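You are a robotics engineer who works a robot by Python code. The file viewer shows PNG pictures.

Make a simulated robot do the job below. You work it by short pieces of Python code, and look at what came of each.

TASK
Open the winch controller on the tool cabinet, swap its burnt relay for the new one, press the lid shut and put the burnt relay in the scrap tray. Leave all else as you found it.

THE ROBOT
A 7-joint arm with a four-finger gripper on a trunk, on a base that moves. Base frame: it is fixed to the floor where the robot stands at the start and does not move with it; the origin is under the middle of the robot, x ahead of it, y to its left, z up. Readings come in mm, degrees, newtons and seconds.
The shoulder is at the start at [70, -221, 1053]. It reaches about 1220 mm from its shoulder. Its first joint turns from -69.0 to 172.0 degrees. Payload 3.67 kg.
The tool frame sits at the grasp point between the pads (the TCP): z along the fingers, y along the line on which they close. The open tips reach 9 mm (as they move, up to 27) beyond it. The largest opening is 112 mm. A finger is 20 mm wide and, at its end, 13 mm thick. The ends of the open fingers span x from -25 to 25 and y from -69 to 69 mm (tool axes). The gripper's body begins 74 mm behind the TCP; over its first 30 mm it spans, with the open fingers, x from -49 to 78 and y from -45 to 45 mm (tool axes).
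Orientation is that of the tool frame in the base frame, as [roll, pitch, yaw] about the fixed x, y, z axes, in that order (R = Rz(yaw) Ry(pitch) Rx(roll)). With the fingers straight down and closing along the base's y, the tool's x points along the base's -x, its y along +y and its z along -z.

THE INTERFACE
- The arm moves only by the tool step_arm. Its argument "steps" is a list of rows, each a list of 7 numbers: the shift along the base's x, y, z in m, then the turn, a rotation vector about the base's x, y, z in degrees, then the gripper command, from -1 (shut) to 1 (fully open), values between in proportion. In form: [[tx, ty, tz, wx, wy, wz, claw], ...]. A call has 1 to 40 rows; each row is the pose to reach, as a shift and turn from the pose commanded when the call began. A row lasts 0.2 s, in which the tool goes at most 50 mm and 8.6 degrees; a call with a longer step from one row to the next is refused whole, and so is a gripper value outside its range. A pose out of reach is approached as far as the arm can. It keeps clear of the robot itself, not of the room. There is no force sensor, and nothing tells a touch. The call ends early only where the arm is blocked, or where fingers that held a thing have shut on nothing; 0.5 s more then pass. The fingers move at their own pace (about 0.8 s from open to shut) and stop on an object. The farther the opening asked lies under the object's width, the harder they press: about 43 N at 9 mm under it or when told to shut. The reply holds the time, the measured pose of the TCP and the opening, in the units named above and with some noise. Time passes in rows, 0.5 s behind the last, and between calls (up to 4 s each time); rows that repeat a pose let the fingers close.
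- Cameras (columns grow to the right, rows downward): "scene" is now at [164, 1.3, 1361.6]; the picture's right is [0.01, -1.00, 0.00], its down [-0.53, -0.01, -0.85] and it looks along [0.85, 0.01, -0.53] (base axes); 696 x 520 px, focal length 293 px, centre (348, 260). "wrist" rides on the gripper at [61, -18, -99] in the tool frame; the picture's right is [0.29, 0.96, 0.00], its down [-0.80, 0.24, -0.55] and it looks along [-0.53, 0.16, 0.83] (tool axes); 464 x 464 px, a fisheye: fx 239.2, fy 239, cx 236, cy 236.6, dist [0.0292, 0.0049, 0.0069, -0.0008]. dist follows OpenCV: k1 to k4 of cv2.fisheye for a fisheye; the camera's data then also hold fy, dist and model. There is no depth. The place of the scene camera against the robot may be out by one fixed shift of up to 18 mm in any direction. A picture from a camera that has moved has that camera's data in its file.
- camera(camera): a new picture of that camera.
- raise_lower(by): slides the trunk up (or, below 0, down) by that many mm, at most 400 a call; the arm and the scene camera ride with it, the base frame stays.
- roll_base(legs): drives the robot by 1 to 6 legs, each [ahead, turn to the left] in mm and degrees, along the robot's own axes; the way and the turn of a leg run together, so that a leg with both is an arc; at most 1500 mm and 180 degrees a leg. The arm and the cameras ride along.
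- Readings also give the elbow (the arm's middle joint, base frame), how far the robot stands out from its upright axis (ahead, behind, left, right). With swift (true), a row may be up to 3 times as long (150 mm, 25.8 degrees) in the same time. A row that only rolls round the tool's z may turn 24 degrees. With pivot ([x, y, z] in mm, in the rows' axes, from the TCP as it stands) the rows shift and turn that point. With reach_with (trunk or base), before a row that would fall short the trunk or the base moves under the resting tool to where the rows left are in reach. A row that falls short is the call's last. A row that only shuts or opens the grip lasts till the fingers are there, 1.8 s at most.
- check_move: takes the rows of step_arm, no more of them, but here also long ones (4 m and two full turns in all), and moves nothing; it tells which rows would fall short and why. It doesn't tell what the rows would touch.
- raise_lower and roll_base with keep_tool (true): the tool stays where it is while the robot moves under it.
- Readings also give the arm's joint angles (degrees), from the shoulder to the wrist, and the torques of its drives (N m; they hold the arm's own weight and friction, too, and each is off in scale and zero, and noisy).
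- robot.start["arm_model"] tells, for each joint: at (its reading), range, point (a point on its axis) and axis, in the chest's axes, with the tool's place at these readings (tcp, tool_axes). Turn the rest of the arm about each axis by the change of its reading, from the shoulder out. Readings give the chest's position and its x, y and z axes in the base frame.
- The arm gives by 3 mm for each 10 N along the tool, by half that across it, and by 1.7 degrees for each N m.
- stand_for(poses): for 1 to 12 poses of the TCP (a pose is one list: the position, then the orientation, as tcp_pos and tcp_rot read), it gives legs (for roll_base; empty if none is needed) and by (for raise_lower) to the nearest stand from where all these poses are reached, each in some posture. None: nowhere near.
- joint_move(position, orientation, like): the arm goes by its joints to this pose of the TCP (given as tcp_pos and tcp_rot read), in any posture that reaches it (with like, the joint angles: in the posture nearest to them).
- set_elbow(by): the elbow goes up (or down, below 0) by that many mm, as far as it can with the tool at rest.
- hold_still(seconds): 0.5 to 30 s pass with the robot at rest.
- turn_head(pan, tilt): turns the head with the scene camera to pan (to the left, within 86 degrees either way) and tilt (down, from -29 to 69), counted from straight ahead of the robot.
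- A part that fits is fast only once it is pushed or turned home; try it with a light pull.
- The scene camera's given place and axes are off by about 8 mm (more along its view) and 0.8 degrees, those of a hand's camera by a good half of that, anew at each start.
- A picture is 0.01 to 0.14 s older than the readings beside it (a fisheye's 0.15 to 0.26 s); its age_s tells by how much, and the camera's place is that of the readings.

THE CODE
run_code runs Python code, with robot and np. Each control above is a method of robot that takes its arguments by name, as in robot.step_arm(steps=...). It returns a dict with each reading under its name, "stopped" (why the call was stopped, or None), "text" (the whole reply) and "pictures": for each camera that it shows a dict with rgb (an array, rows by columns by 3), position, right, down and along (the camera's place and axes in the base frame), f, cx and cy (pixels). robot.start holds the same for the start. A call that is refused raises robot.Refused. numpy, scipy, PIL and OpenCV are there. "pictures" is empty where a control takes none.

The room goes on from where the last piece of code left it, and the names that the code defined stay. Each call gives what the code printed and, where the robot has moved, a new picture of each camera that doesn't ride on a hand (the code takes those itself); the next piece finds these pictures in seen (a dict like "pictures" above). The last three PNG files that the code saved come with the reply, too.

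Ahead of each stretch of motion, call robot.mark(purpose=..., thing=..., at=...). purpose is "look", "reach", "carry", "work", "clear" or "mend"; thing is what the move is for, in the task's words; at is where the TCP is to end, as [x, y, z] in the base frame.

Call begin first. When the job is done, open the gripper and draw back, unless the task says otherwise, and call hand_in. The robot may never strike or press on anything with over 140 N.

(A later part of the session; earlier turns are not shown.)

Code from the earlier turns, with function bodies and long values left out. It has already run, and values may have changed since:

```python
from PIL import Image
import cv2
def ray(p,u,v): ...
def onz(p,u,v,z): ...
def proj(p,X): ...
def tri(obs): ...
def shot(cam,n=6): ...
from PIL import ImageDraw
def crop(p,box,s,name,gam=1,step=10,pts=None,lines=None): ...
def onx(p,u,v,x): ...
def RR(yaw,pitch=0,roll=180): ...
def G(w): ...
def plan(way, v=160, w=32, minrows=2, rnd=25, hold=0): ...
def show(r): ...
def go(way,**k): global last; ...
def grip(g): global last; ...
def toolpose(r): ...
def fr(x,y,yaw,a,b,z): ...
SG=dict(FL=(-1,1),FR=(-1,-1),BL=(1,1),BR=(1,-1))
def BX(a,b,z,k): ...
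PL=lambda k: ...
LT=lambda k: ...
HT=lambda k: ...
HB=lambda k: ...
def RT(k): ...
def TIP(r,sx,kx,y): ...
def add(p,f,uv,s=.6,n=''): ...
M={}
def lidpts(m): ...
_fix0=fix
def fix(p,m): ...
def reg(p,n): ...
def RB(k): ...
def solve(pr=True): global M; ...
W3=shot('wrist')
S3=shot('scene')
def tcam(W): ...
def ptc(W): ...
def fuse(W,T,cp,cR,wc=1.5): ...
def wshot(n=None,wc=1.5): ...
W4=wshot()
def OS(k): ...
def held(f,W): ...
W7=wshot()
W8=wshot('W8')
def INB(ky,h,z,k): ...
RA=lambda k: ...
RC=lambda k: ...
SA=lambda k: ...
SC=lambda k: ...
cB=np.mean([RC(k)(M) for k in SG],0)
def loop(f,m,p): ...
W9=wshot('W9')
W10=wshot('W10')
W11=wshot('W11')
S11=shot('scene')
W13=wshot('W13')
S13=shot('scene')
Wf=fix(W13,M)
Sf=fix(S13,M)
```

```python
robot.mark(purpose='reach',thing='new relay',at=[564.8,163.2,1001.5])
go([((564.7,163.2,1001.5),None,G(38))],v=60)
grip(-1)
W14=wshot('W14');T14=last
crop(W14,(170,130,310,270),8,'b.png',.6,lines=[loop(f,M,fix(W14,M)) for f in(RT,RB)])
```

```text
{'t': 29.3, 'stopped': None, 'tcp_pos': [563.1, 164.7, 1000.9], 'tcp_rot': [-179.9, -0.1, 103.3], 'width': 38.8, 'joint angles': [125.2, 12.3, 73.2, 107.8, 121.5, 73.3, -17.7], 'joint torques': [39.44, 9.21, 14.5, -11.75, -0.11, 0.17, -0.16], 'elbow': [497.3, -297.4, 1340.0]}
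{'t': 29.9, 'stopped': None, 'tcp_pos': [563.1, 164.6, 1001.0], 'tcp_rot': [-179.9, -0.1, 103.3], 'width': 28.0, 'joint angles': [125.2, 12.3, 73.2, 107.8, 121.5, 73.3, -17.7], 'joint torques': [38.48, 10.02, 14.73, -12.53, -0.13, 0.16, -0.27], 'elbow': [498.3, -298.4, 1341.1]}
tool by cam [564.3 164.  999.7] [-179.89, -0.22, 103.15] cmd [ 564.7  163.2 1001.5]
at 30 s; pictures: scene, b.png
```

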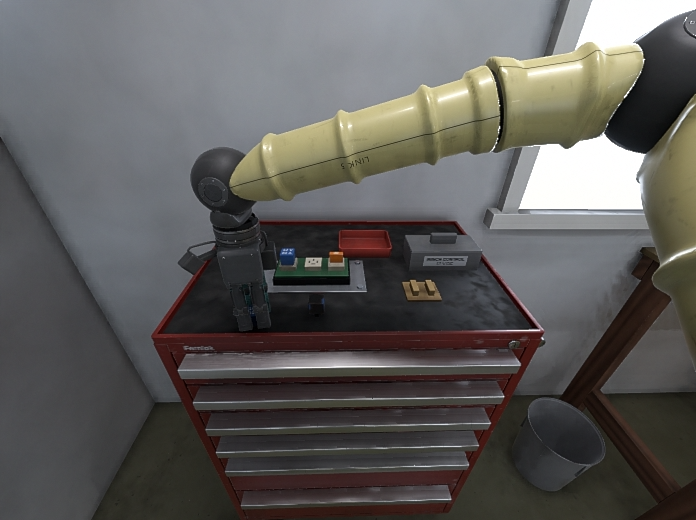

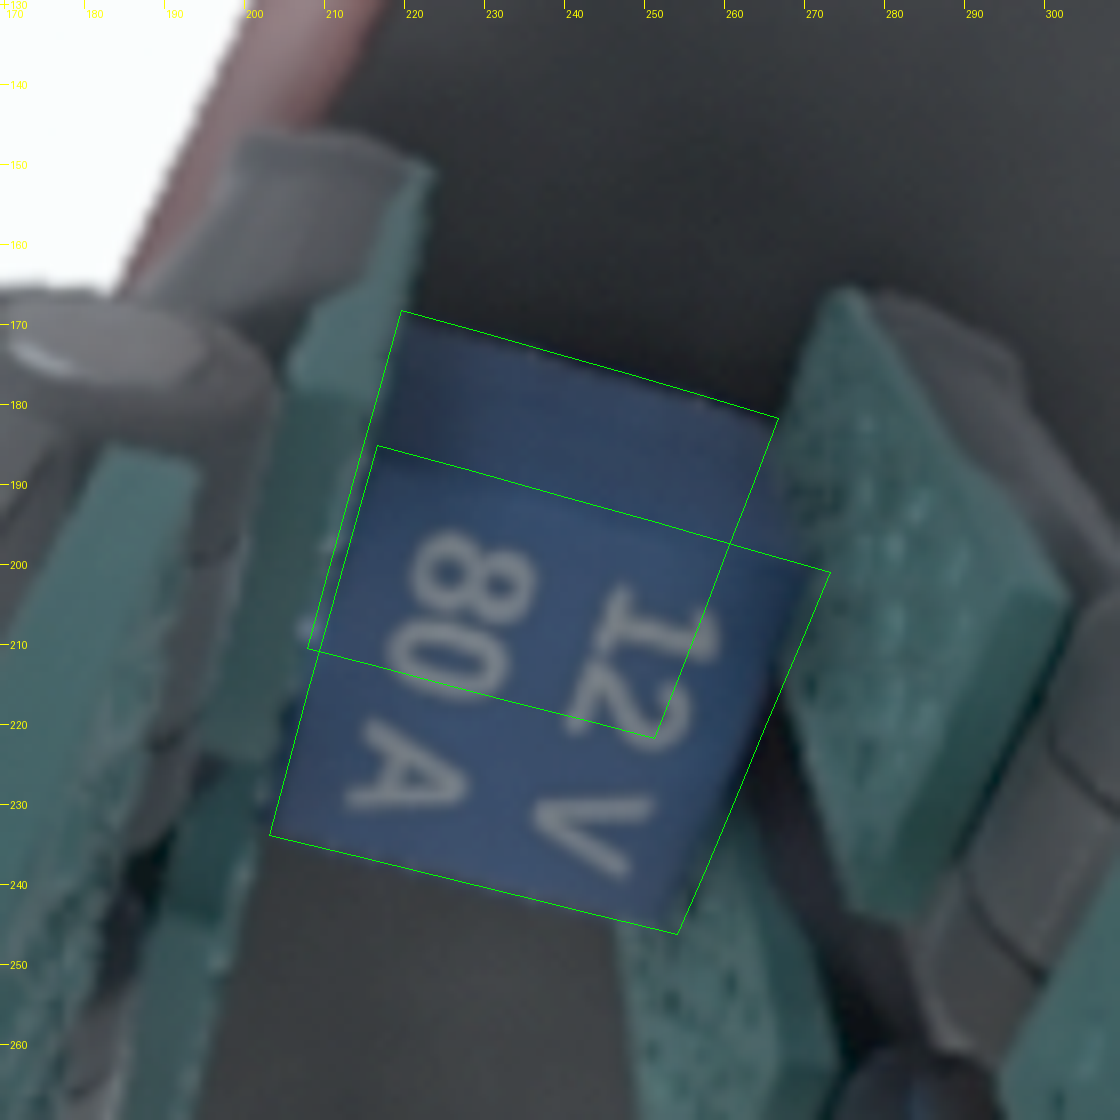

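```python
robot.mark(purpose='carry',thing='new relay',at=[717.7,77.5,1046])
go([((564.7,163.2,1092),None,None),((717.7,77.5,1092),RR(92.2),None),((717.7,77.5,1046),None,None)],v=110,rnd=28)
W15=wshot();T15=last;S15=shot('scene')
def ortho(Wf,c,z,h=13,r=.2,hy=None):
    xs=np.arange(-h,h,r);ys=np.arange(-(hy or h),hy or h,r);X,Y=np.meshgrid(xs,ys)
    uv=proj(Wf,np.stack([c[0]+X.ravel(),c[1]+Y.ravel(),np.full(X.size,z)],1)).astype(np.float32)
    return cv2.remap(Wf['rgb'].astype(np.float32),uv[:,0].reshape(X.shape),uv[:,1].reshape(X.shape),cv2.INTER_CUBIC)
def ecc(a,b,r=.2,ch=0):
    w=np.eye(2,3,dtype=np.float32)
    cc,w=cv2.findTransformECC(a[...,ch].copy(),b[...,ch].copy(),w,cv2.MOTION_TRANSLATION,(3,200,1e-6),None,15)
    cc,w=cv2.findTransformECC(a[...,ch].copy(),b[...,ch].copy(),w,cv2.MOTION_AFFINE,(3,200,1e-6),None,3)
    c=np.array([a.shape[1]/2,a.shape[0]/2,1]);d=(w@c-c[:2])*r
    return d,np.degrees(np.arctan2(w[1,0]-w[0,1],w[0,0]+w[1,1])),np.sqrt(np.linalg.det(w[:,:2])),cc
cA=np.mean([RA(k)(M) for k in SG],0)
def rel9(W,ref=None):
    ref=ref or W9
    A=_fix0(ref,M);B=_fix0(W,M)
    d,an,sc,cc=ecc(ortho(A,cA,cA[2],12),ortho(B,cA,cA[2],12))
    # true camera place in the reference's frame
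    seenA=cA+np.r_[d,0];camtrue=cA-(seenA-B['position'])/sc
    t=W['tp']+camtrue-B['position']
    print('tcp vs ref',(t-ref['tp']).round(2).tolist(),'tcp',t,'yawerr',round(float(an),2),'cc',round(cc,3),'rot',W['tR'].as_euler('xyz',degrees=True).round(2).tolist());return t
print(W9['tp'],W9['tR'].as_euler('xyz',degrees=True))
for W in(W8,W10,W15):rel9(W)
crop(W9,(170,130,310,270),6,'a.png',.5);crop(W15,(170,130,310,270),6,'b.png',.6)
Image.fromarray(np.hstack([np.array(Image.open('a.png')),np.array(Image.open('b.png'))])).save('a.png')
crop(S15,(275,215,350,285),14,'b.png',.6)
```

```text
{'t': 33.8, 'stopped': None, 'tcp_pos': [717.3, 78.0, 1046.1], 'tcp_rot': [179.8, -0.1, 92.3], 'width': 28.0, 'joint angles': [123.4, 17.9, 70.0, 92.7, 121.4, 81.0, -25.6], 'joint torques': [44.53, 6.35, 15.83, -12.23, -0.16, 0.13, -0.11], 'elbow': [500.9, -350.0, 1320.0]}
tool by cam [ 718.5   79.7 1044.2] [179.83, -0.36, 92.25] cmd [ 717.7   77.5 1046. ]
[ 717.8   77.7 1029.8] [179.9  -0.2  92.1]
tcp vs ref [0.94, -2.07, 45.65] tcp [ 718.8   75.7 1075.4] yawerr -0.09 cc 0.976 rot [-179.73, -0.18, 92.11]
tcp vs ref [0.71, -1.19, 55.17] tcp [ 718.6   76.5 1084.9] yawerr -0.13 cc 0.972 rot [-179.95, 0.03, 92.08]
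tcp vs ref [0.01, 0.44, 18.28] tcp [ 717.9   78.2 1048.1] yawerr -0.04 cc 0.992 rot [179.84, -0.2, 92.26]
at 34 s; pictures: scene, a.png, b.png
```

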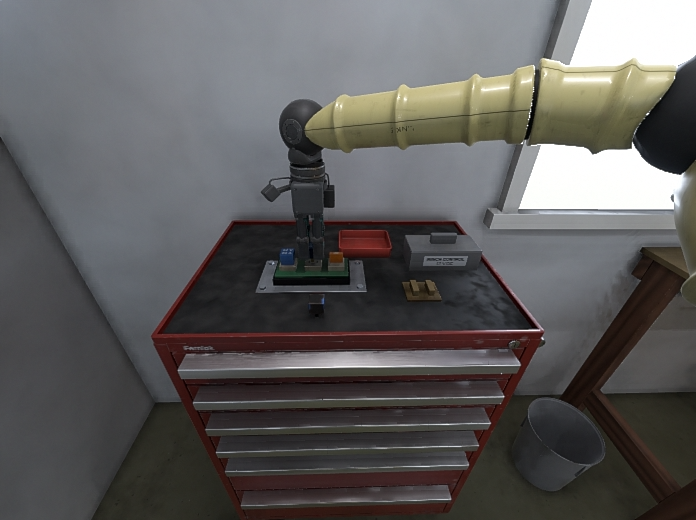

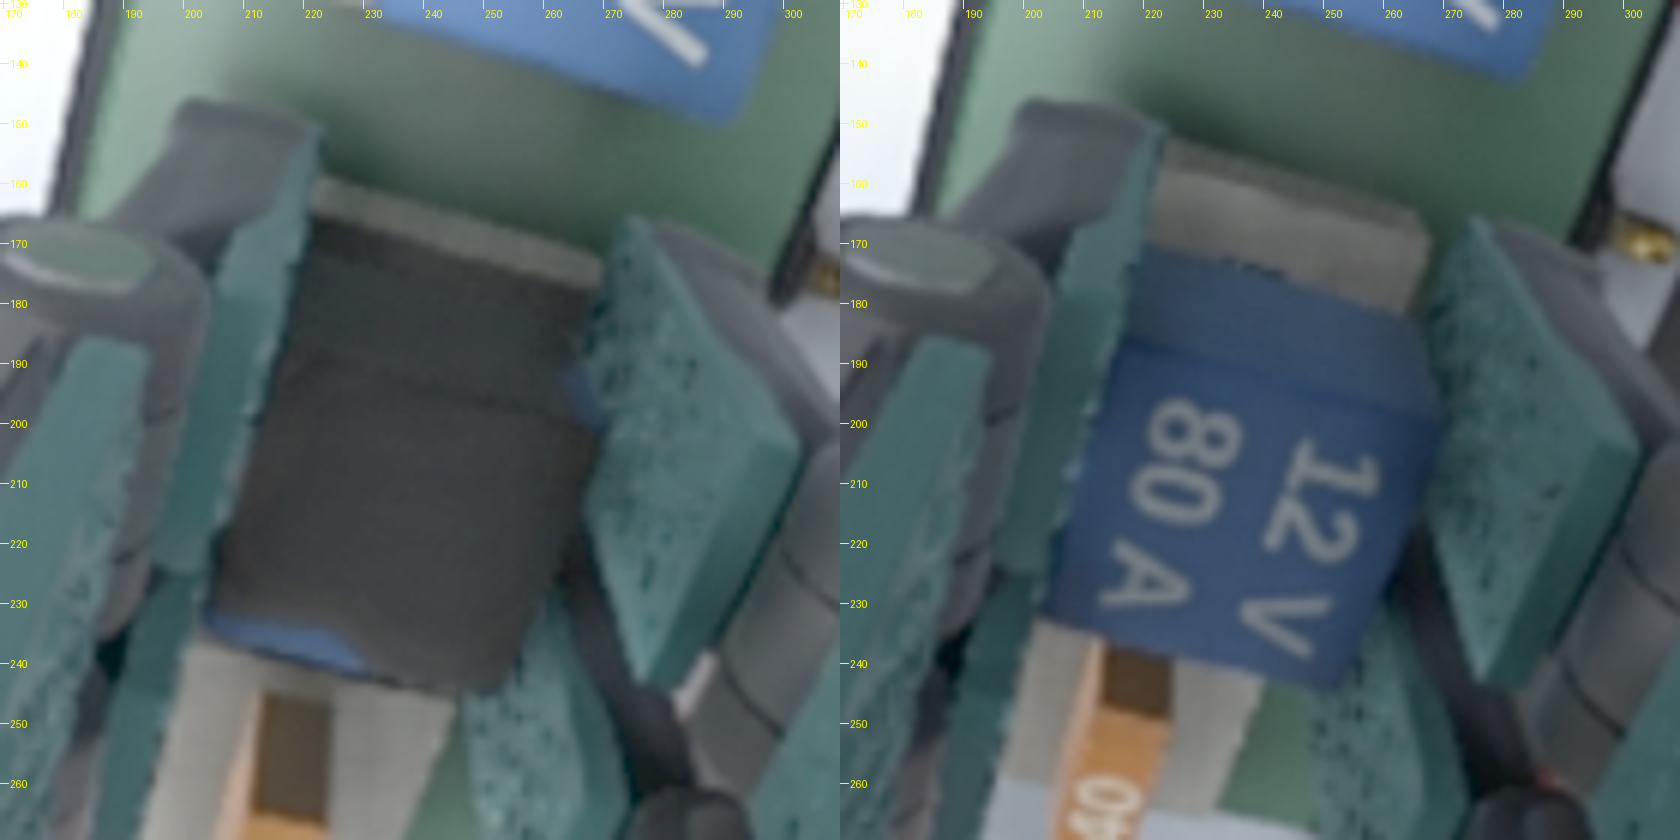

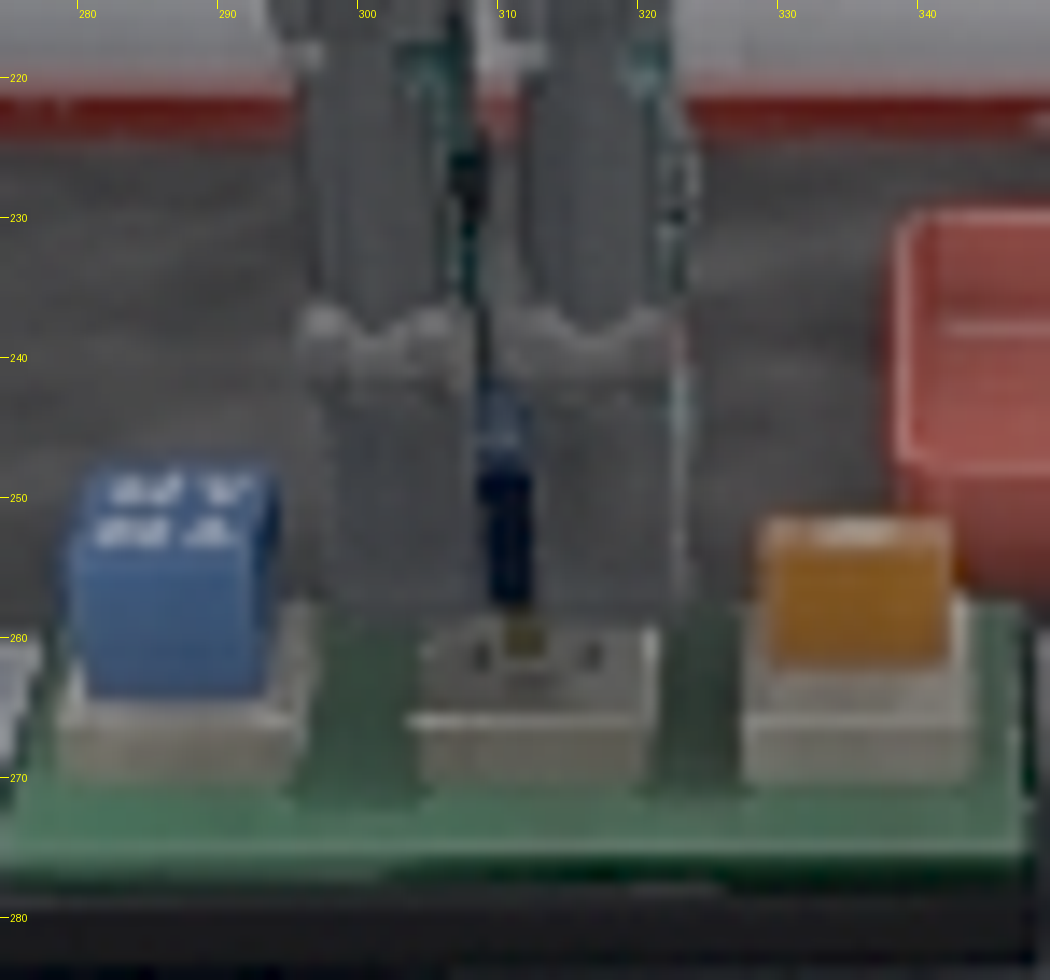

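```python
def relaypos(W,guess):
    # place of a relay's top from its lettering, in picture W's own frame
    A=_fix0(W9,M);B=_fix0(W,M);g=np.array(guess,float)
    for _ in range(2):
        d,an,sc,cc=ecc(ortho(A,cA,cA[2],11.5),ortho(B,g,g[2],11.5))
        g=B['position']+(g+np.r_[d,0]-B['position'])/sc
    return g,an,cc
def report(W,dz):
    a,an1,_=relaypos(W,cA);n,an2,cc=relaypos(W,cB+[0,0,dz])
    print('new minus seat',((n-a)-(cB-cA)).round(2).tolist(),'dyaw',round(float(an2-an1),2),'cc',round(cc,3))
report(W15,17)
# slot pattern and socket in W10, relative to the left relay
B=_fix0(W10,M);a,_,_=relaypos(W10,cA);off=a-cA
o=ortho(B,cB+off,M['zs']+off[2],24,.05)
im=Image.fromarray(o.clip(0,255).astype(np.uint8));d=ImageDraw.Draw(im)
c=[(SC(k)(M)-cB)[:2]/.05+480 for k in('FL','FR','BR','BL','FL')];d.line([tuple(x) for x in c],fill='lime')
d.line([tuple((c[0]+c[1])/2),tuple((c[2]+c[3])/2)],fill='red');d.line([tuple((c[1]+c[2])/2),tuple((c[0]+c[3])/2)],fill='red');im.save('a.png')
```

```text
new minus seat [0.04, 0.07, 17.59] dyaw 0.11 cc 0.921
at 34 s; pictures: a.png
```

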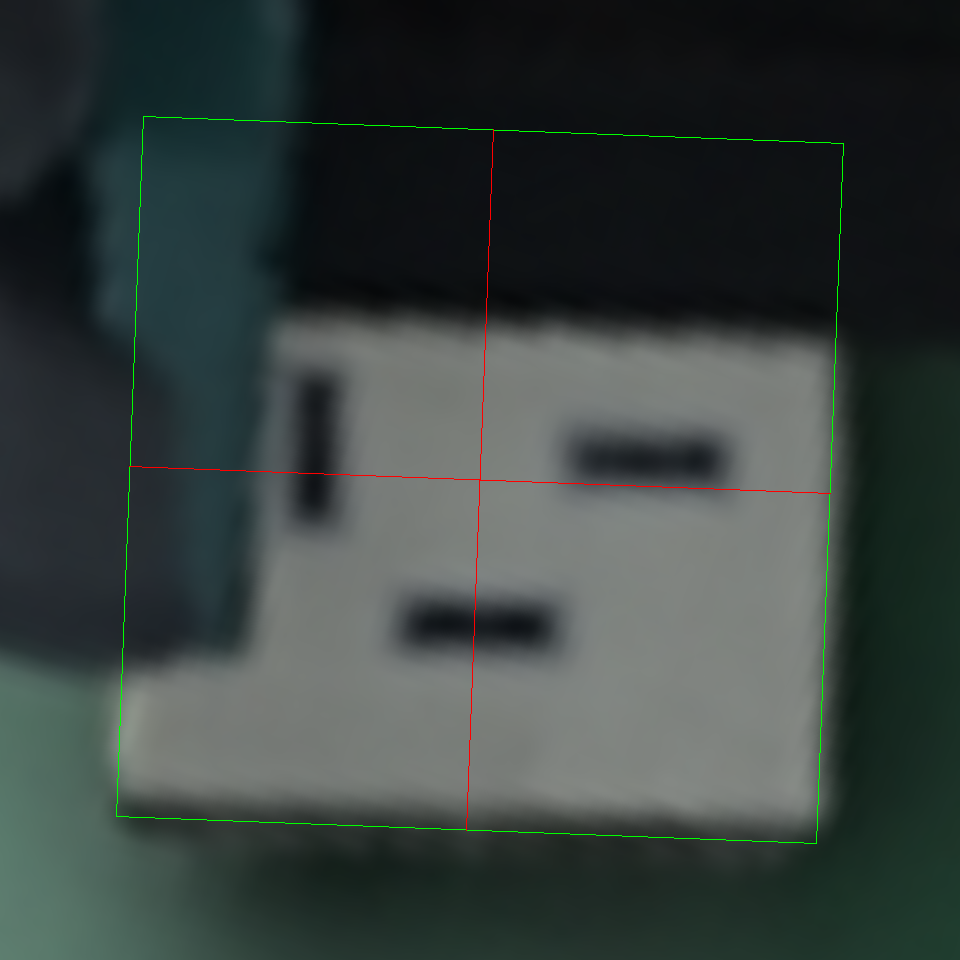

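```python
robot.mark(purpose='work',thing='new relay',at=[717.7,76.5,1029])
go([((717.7,76.5,1043),None,None),((717.7,76.5,1023),None,None)],v=18,rnd=1)
W16=wshot(wc=0);S16=shot('scene')
rel9(W16);report(W16,3)
crop(W16,(150,50,350,280),4,'a.png',.6);crop(S16,(275,215,350,285),12,'b.png',.6)
```

```text
{'t': 35.9, 'stopped': None, 'tcp_pos': [716.9, 77.5, 1030.5], 'tcp_rot': [179.9, -0.1, 92.3], 'width': 28.0, 'joint angles': [122.5, 18.0, 69.5, 93.4, 120.6, 80.0, -25.2], 'joint torques': [36.88, 5.41, 8.99, -8.59, -0.34, 0.94, -0.23], 'elbow': [500.3, -351.9, 1312.2]}
tool by cam [ 718.9   77.5 1028. ] [179.98, -0.22, 92.19] cmd [ 717.7   76.5 1023. ]
tcp vs ref [-0.14, -0.68, -0.09] tcp [ 717.7   77.  1029.7] yawerr 0.0 cc 0.998 rot [179.94, -0.16, 92.25]
new minus seat [-0.11, -1.02, -0.68] dyaw 0.08 cc 0.912
at 36 s; pictures: scene, a.png, b.png
```

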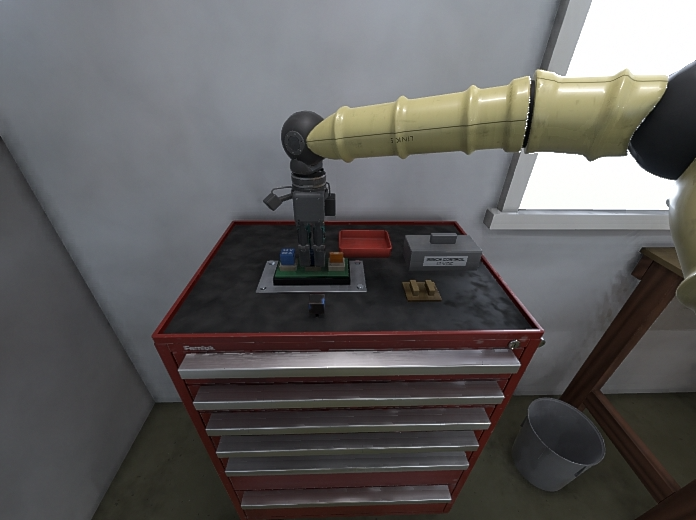

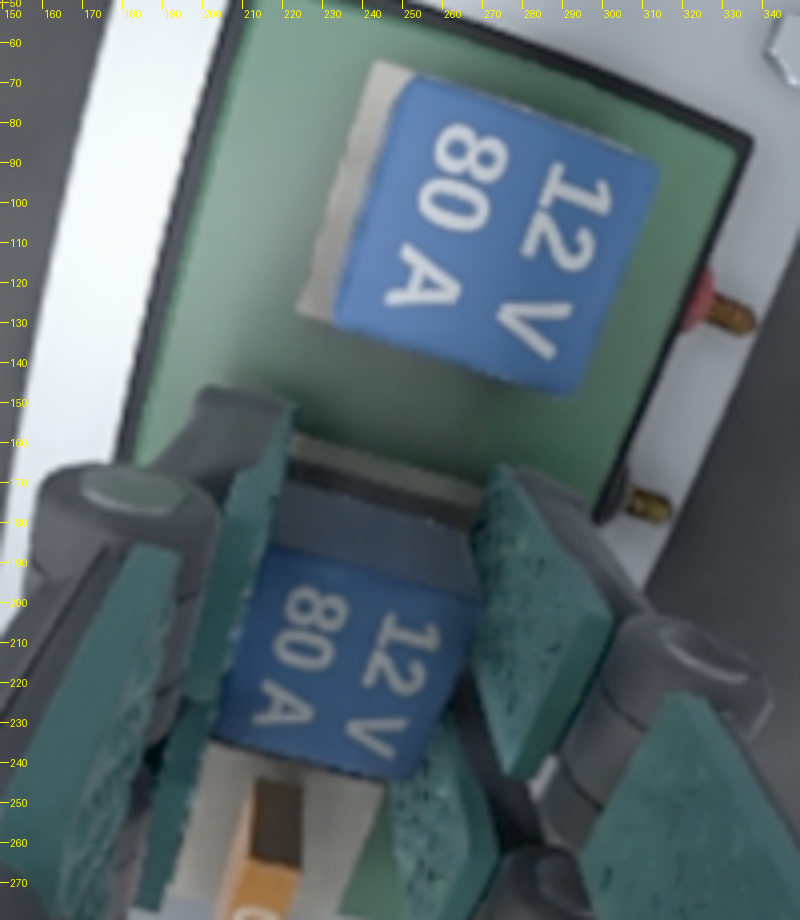

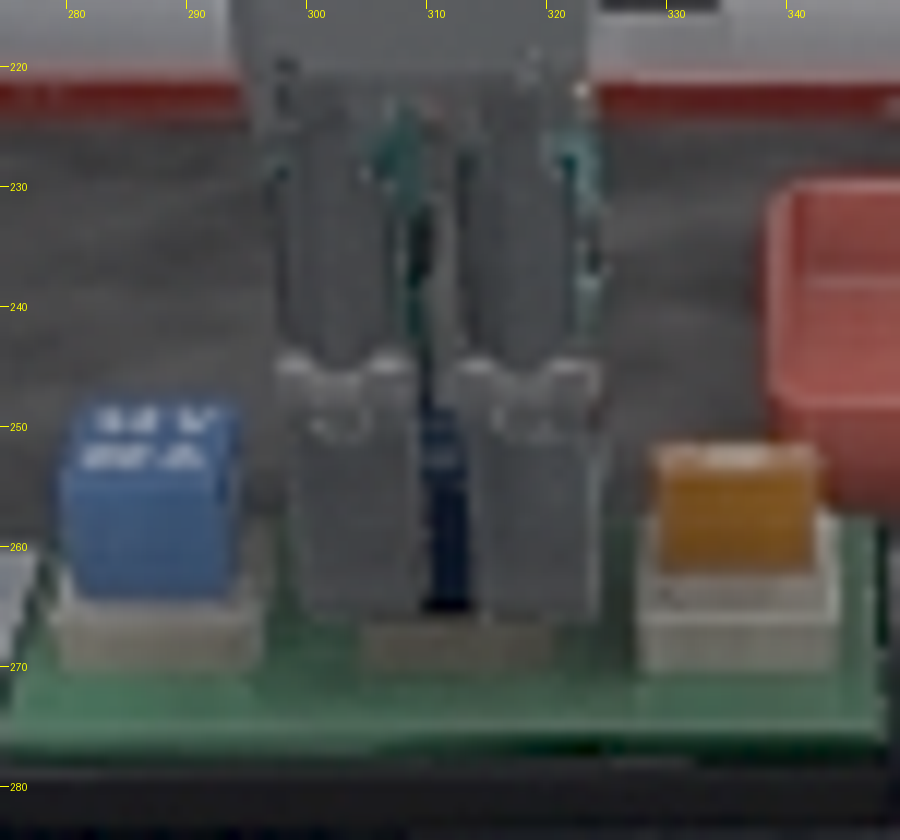

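```python
robot.mark(purpose='work',thing='new relay',at=[717.7,76.5,1033])
go([((717.7,76.5,1033),None,None)],v=18)
W17=wshot(wc=0)
rel9(W17);report(W17,1)
```

```text
{'t': 37.1, 'stopped': None, 'tcp_pos': [717.1, 77.5, 1030.5], 'tcp_rot': [-179.9, -0.2, 92.3], 'width': 28.0, 'joint angles': [122.5, 18.0, 69.5, 93.4, 120.9, 80.1, -25.3], 'joint torques': [49.91, 10.18, 17.89, -15.35, -0.87, 1.2, -0.18], 'elbow': [500.3, -351.9, 1312.2]}
tool by cam [ 717.6   78.  1029.1] [-179.88, -0.3, 92.2] cmd [ 717.7   76.5 1033. ]
tcp vs ref [-0.01, -0.71, -0.14] tcp [ 717.8   77.  1029.6] yawerr -0.03 cc 0.996 rot [-179.89, -0.25, 92.25]
new minus seat [0.01, -1.07, -0.79] dyaw 0.17 cc 0.911
at 37 s; pictures: scene
```

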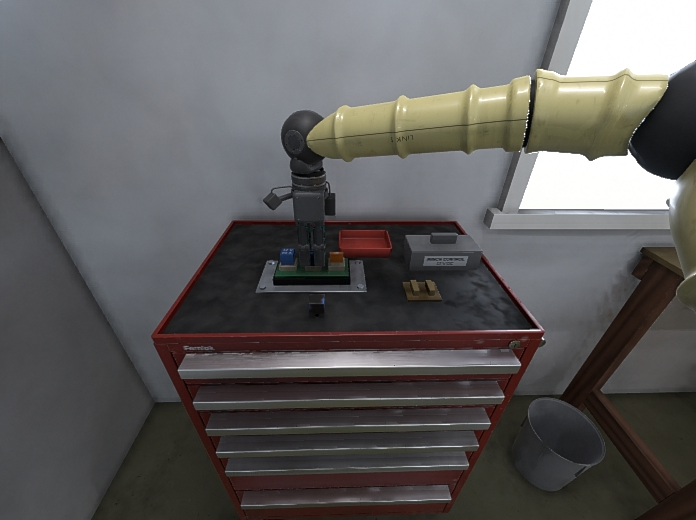

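```python
robot.mark(purpose='clear',thing='new relay',at=[717.7,76.5,1085])
grip(G(42))
robot.mark(purpose='reach',thing='lid of the winch controller',at=[790,-222,1042])
go([((717.7,76.5,1098),None,None),((790,-222,1098),None,None),((790,-222,1042),None,None)],v=160,rnd=28)
W18=wshot();S18=shot('scene')
crop(W7,(170,15,370,300),4,'a.png',.8);crop(W18,(170,15,370,300),4,'b.png',.8)
Image.fromarray(np.hstack([np.array(Image.open('a.png')),np.array(Image.open('b.png'))])).save('a.png')
crop(S18,(265,235,360,295),12,'b.png',.7)
```

```text
{'t': 37.9, 'stopped': None, 'tcp_pos': [718.2, 75.4, 1032.8], 'tcp_rot': [-179.9, -0.2, 92.3], 'width': 42.3, 'joint angles': [122.6, 18.1, 69.6, 93.2, 121.0, 80.4, -25.5], 'joint torques': [44.27, 5.41, 15.71, -11.6, -0.11, 0.25, -0.08], 'elbow': [501.7, -353.7, 1312.3]}
{'t': 41.8, 'stopped': None, 'tcp_pos': [790.8, -220.4, 1042.3], 'tcp_rot': [-179.9, -0.2, 92.3], 'width': 42.3, 'joint angles': [123.5, 40.7, 64.5, 91.4, 115.0, 87.5, -47.8], 'joint torques': [42.66, -6.37, 16.63, -10.77, -0.12, 0.11, -0.1], 'elbow': [428.2, -536.4, 1268.6]}
tool by cam [ 790.4 -221.9 1041.8] [-179.72, -0.32, 92.15] cmd [ 790. -222. 1042.]
at 42 s; pictures: scene, a.png, b.png
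```

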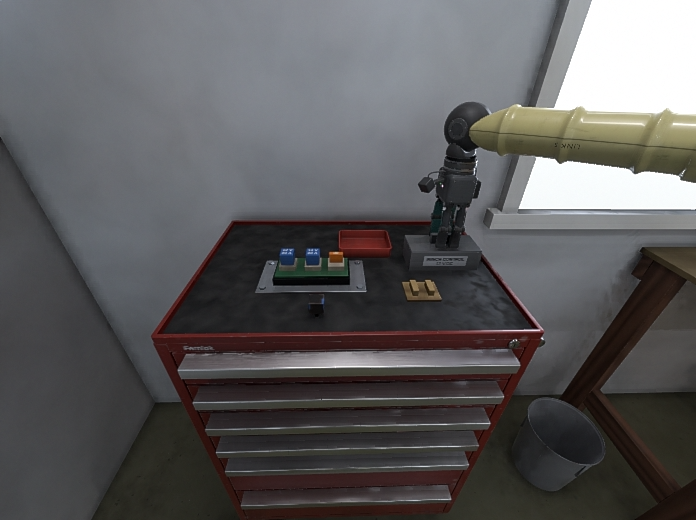

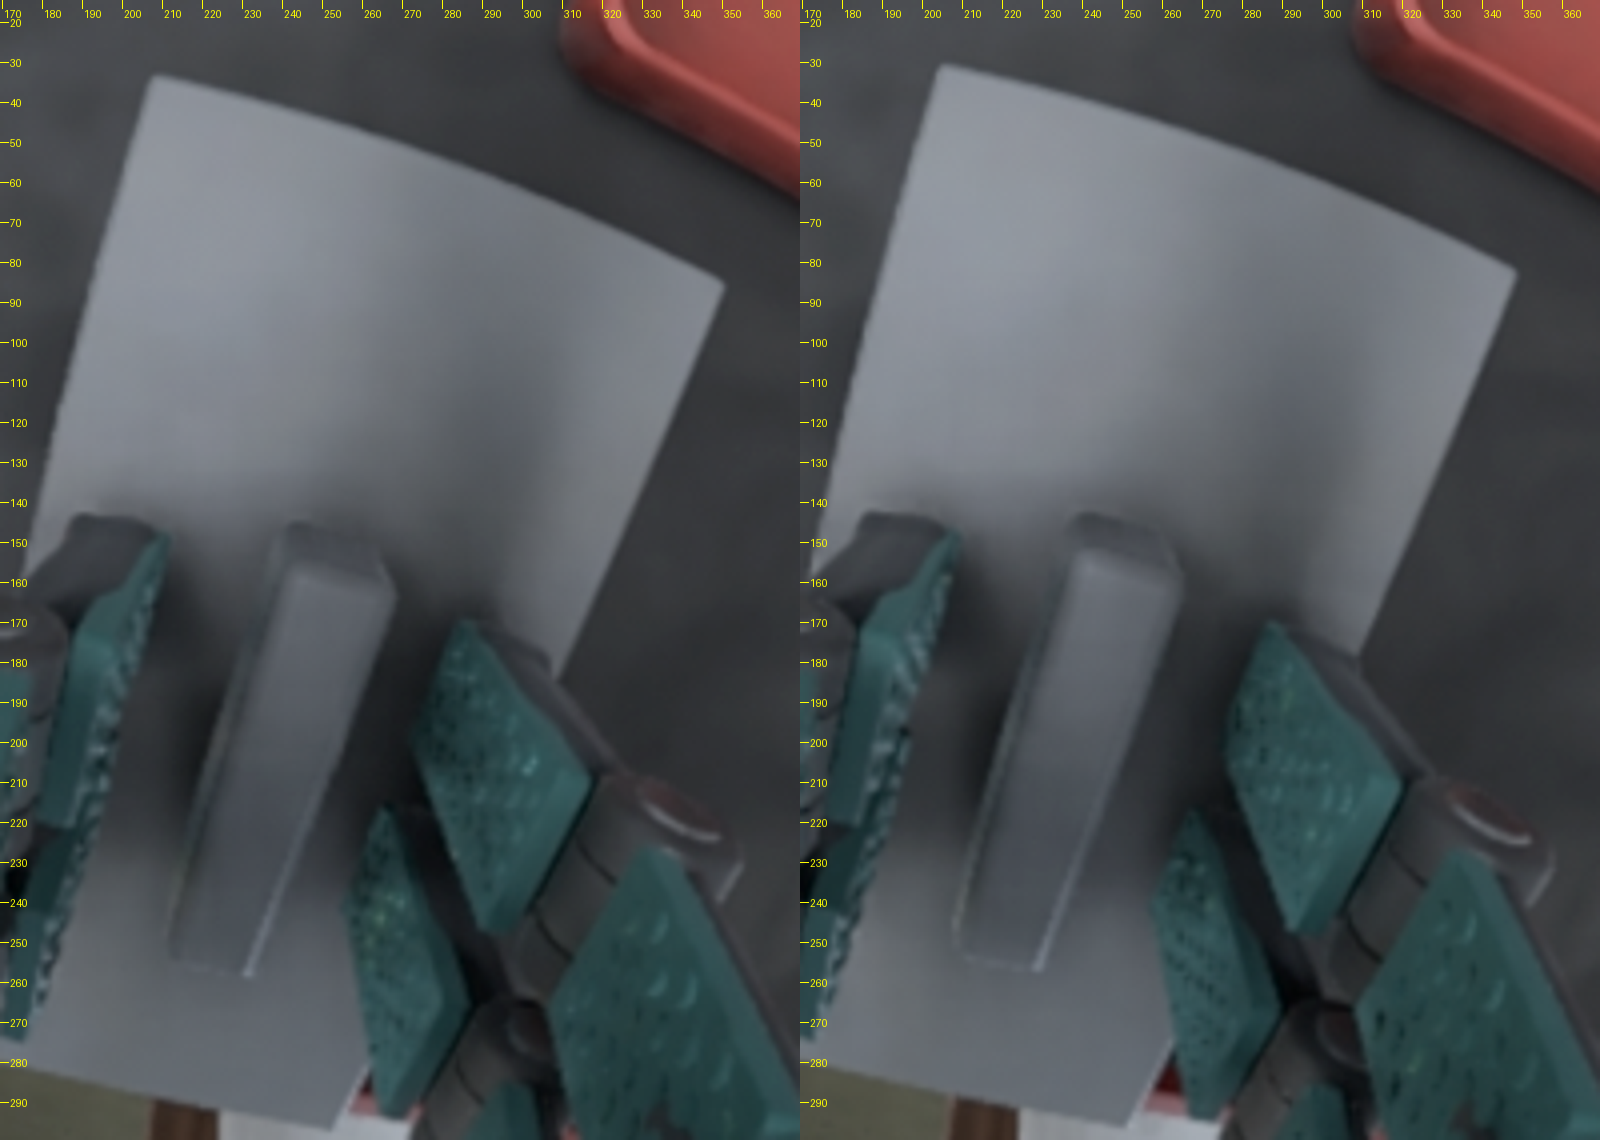

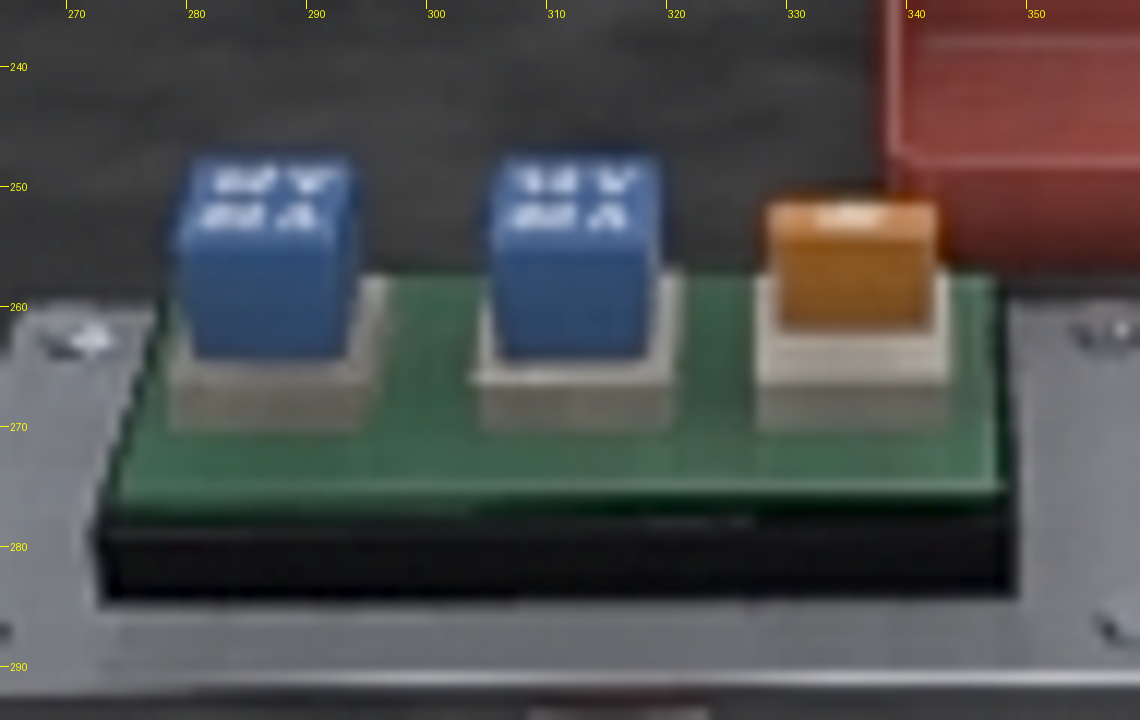

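```python
grip(-1)
W19=wshot()
def fitlid(W,f,edges,z0,pr=True):
    # sub-pixel edges of a level rectangle -> its shift in x, y (and yaw) in picture W's frame
    B=_fix0(W,M);g=W['rgb'].astype(np.float32).mean(2);out={}
    for n,(k1,k2,t0,t1) in edges.items():
        a,b=f(k1)(M),f(k2)(M);e=(b-a)/np.linalg.norm(b-a);nn=np.array([-e[1],e[0],0]);nn*=np.sign(nn[np.argmax(abs(nn))])
        ts=np.linspace(t0,t1,25);ds=np.arange(-3.5,3.5,.1)
        P=a+ts[:,None,None]*(b-a)+ds[None,:,None]*nn
        uv=proj(B,P.reshape(-1,3)).astype(np.float32).reshape(25,-1,2)
        pr_=cv2.remap(g,uv[...,0],uv[...,1],cv2.INTER_CUBIC).mean(0)
        gr=np.abs(np.gradient(cv2.GaussianBlur(pr_[None],(0,0),3)[0]));out[n]=round(float(ds[gr.argmax()]),2)
    return out
EL=dict(left=('FL','BL',.85,.97),front=('FL','FR',.05,.3),back=('BL','BR',.08,.3))
for W in(W3,W4,W19):print(fitlid(W,lambda k:held(LT(k),W),EL,0))
robot.mark(purpose='carry',thing='lid of the winch controller',at=[717.3,77.3,1078])
go([((790,-222,1145),None,None),((717.3,77.3,1150),None,None),((717.3,77.3,1078),None,None)],v=120,rnd=26)
W20=wshot();S20=shot('scene')
print(fitlid(W20,lambda k:held(LT(k),W20),EL,0))
EP=dict(left=('FL','BL',.2,.8),front=('FL','FR',.03,.4),back=('BL','BR',.01,.05))
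for W in(W3,W20):print('plate',fitlid(W,PL,EP,0),W['tp'])
crop(W3,(150,0,370,240),4,'a.png',.8);crop(W20,(150,0,370,240),4,'b.png',.8)
Image.fromarray(np.hstack([np.array(Image.open('a.png')),np.array(Image.open('b.png'))])).save('a.png')
crop(S20,(245,200,375,300),9,'b.png',.7)
```

```text
{'t': 42.6, 'stopped': None, 'tcp_pos': [790.2, -222.3, 1041.9], 'tcp_rot': [179.6, -0.1, 92.3], 'width': 13.7, 'joint angles': [123.6, 40.8, 64.5, 91.8, 114.7, 87.2, -47.6], 'joint torques': [42.19, -5.99, 16.29, -10.41, 0.01, 0.26, -0.22], 'elbow': [423.5, -534.6, 1268.0]}
tool by cam [ 791.1 -222.5 1041.1] [179.91, -0.29, 92.16] cmd [ 790. -222. 1042.]
{'left': -0.2, 'front': -0.2, 'back': 0.0}
{'left': 0.3, 'front': -0.2, 'back': -0.1}
{'left': 1.2, 'front': -0.3, 'back': -0.3}
{'t': 48.1, 'stopped': None, 'tcp_pos': [717.1, 78.4, 1078.5], 'tcp_rot': [-179.9, 0.1, 92.4], 'width': 13.7, 'joint angles': [125.5, 17.3, 70.1, 90.8, 123.9, 83.2, -27.0], 'joint torques': [44.53, 6.88, 16.12, -12.75, -0.12, 0.13, -0.16], 'elbow': [490.7, -343.9, 1337.7]}
tool by cam [ 718.    78.3 1076.7] [-179.74, 0.12, 92.12] cmd [ 717.3   77.3 1078. ]
{'left': 1.1, 'front': -0.3, 'back': -0.3}
plate {'left': 0.0, 'front': 0.1, 'back': -0.4} [ 717.4   78.3 1064. ]
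plate {'left': -0.5, 'front': -0.4, 'back': -1.5} [ 717.4   77.9 1077.8]
at 48 s; pictures: scene, a.png, b.png
```

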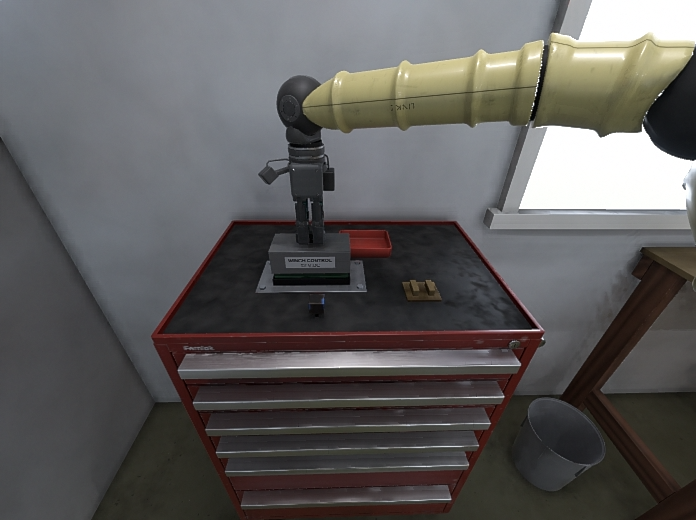

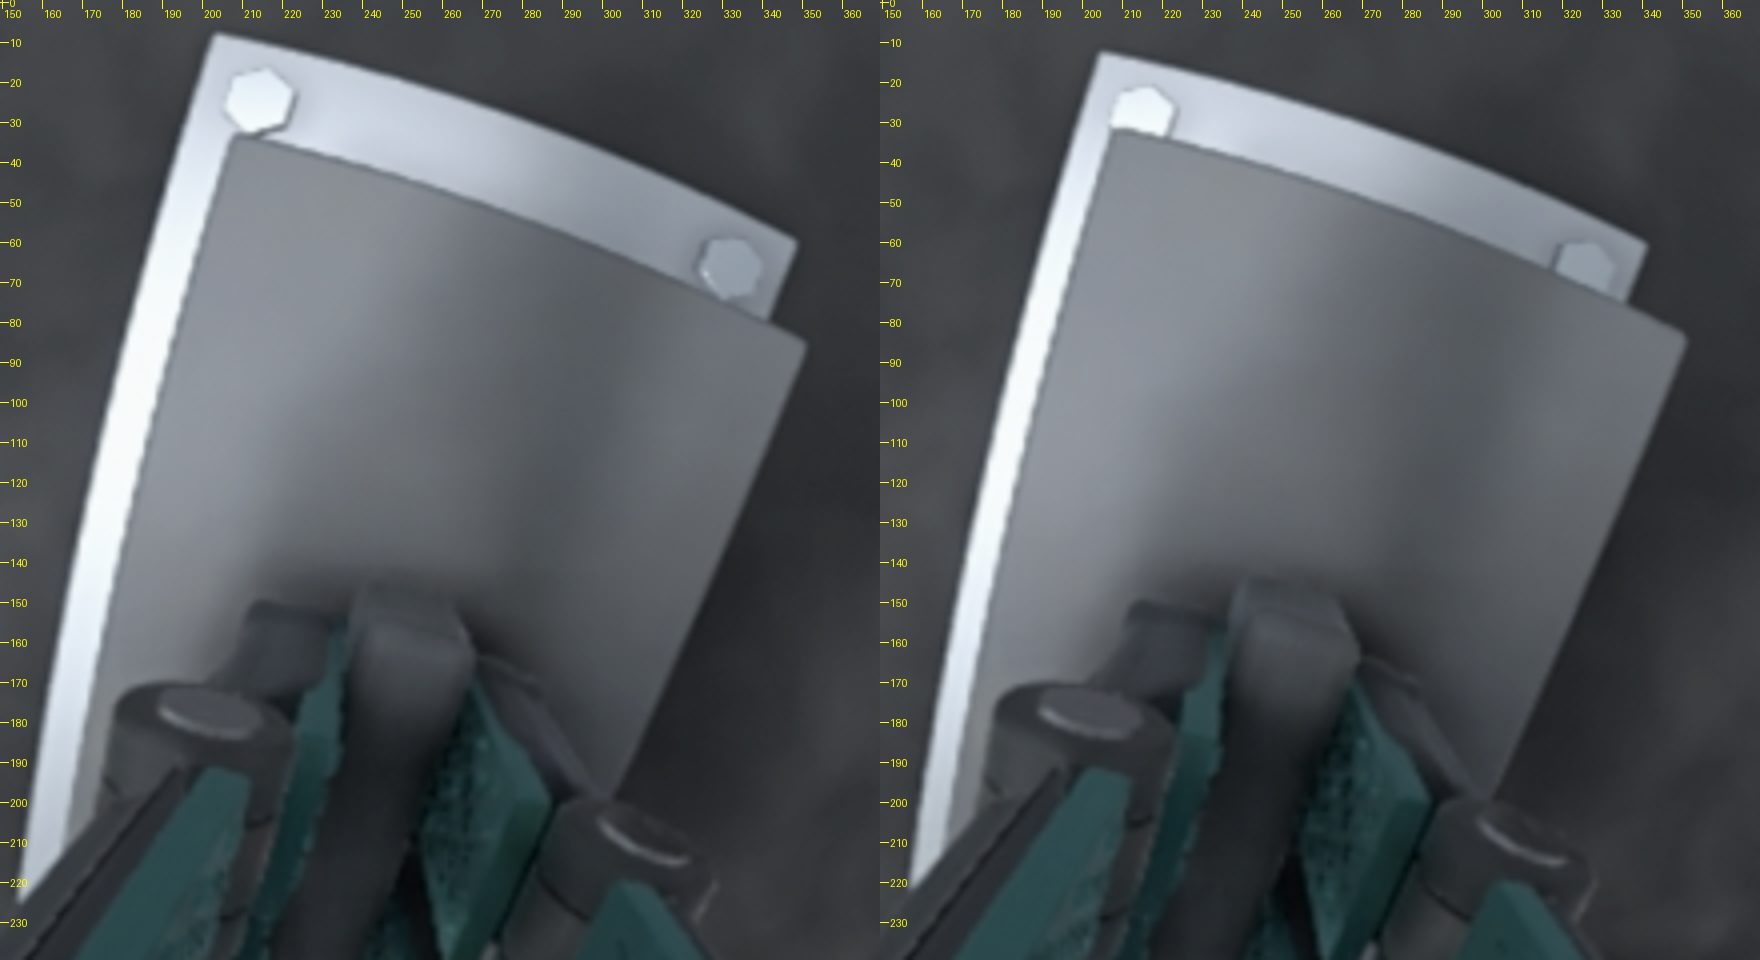

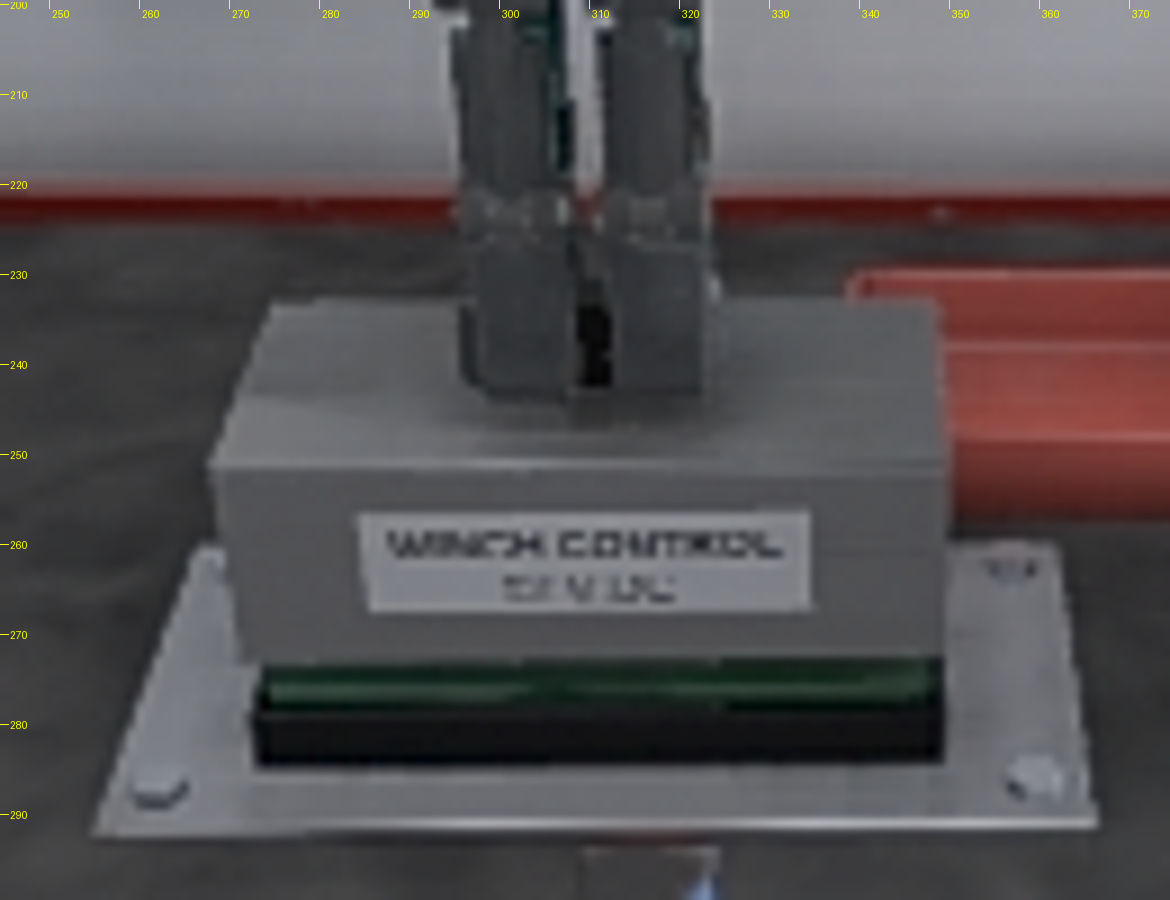

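```python
robot.mark(purpose='work',thing='lid of the winch controller',at=[716.9,76.4,1064])
go([((716.9,76.4,1075),None,None),((716.9,76.4,1055),None,None)],v=18,rnd=1)
W21=wshot(wc=0);S21=shot('scene')
print(fitlid(W21,lambda k:held(LT(k),W21),EL,0),fitlid(W21,PL,EP,0),W21['tp'])
def side(A,B,box,s,name,g=.8):
    crop(A,box,s,'t1.png',g);crop(B,box,s,'t2.png',g)
    im=Image.fromarray(np.hstack([np.array(Image.open('t1.png')),np.array(Image.open('t2.png'))]))
    import os;os.remove('t1.png');os.remove('t2.png');im.save(name)
side(W3,W21,(150,0,370,240),4,'a.png');side(S3,S21,(250,220,372,300),7,'b.png',.7)
```

```text
{'t': 50.1, 'stopped': None, 'tcp_pos': [716.9, 76.6, 1064.2], 'tcp_rot': [179.8, -0.2, 92.3], 'width': 13.7, 'joint angles': [124.8, 17.8, 69.7, 91.9, 123.0, 81.7, -26.5], 'joint torques': [32.91, 3.01, 8.54, -6.26, 0.98, 1.0, -0.14], 'elbow': [493.4, -349.2, 1331.6]}
tool by cam [ 718.1   76.6 1063.9] [179.75, -0.32, 92.19] cmd [ 716.9   76.4 1055. ]
{'left': 0.8, 'front': -0.3, 'back': -0.3} {'left': -1.0, 'front': 0.8, 'back': -0.4} [ 717.5   76.6 1064.1]
at 50 s; pictures: scene, a.png, b.png
```

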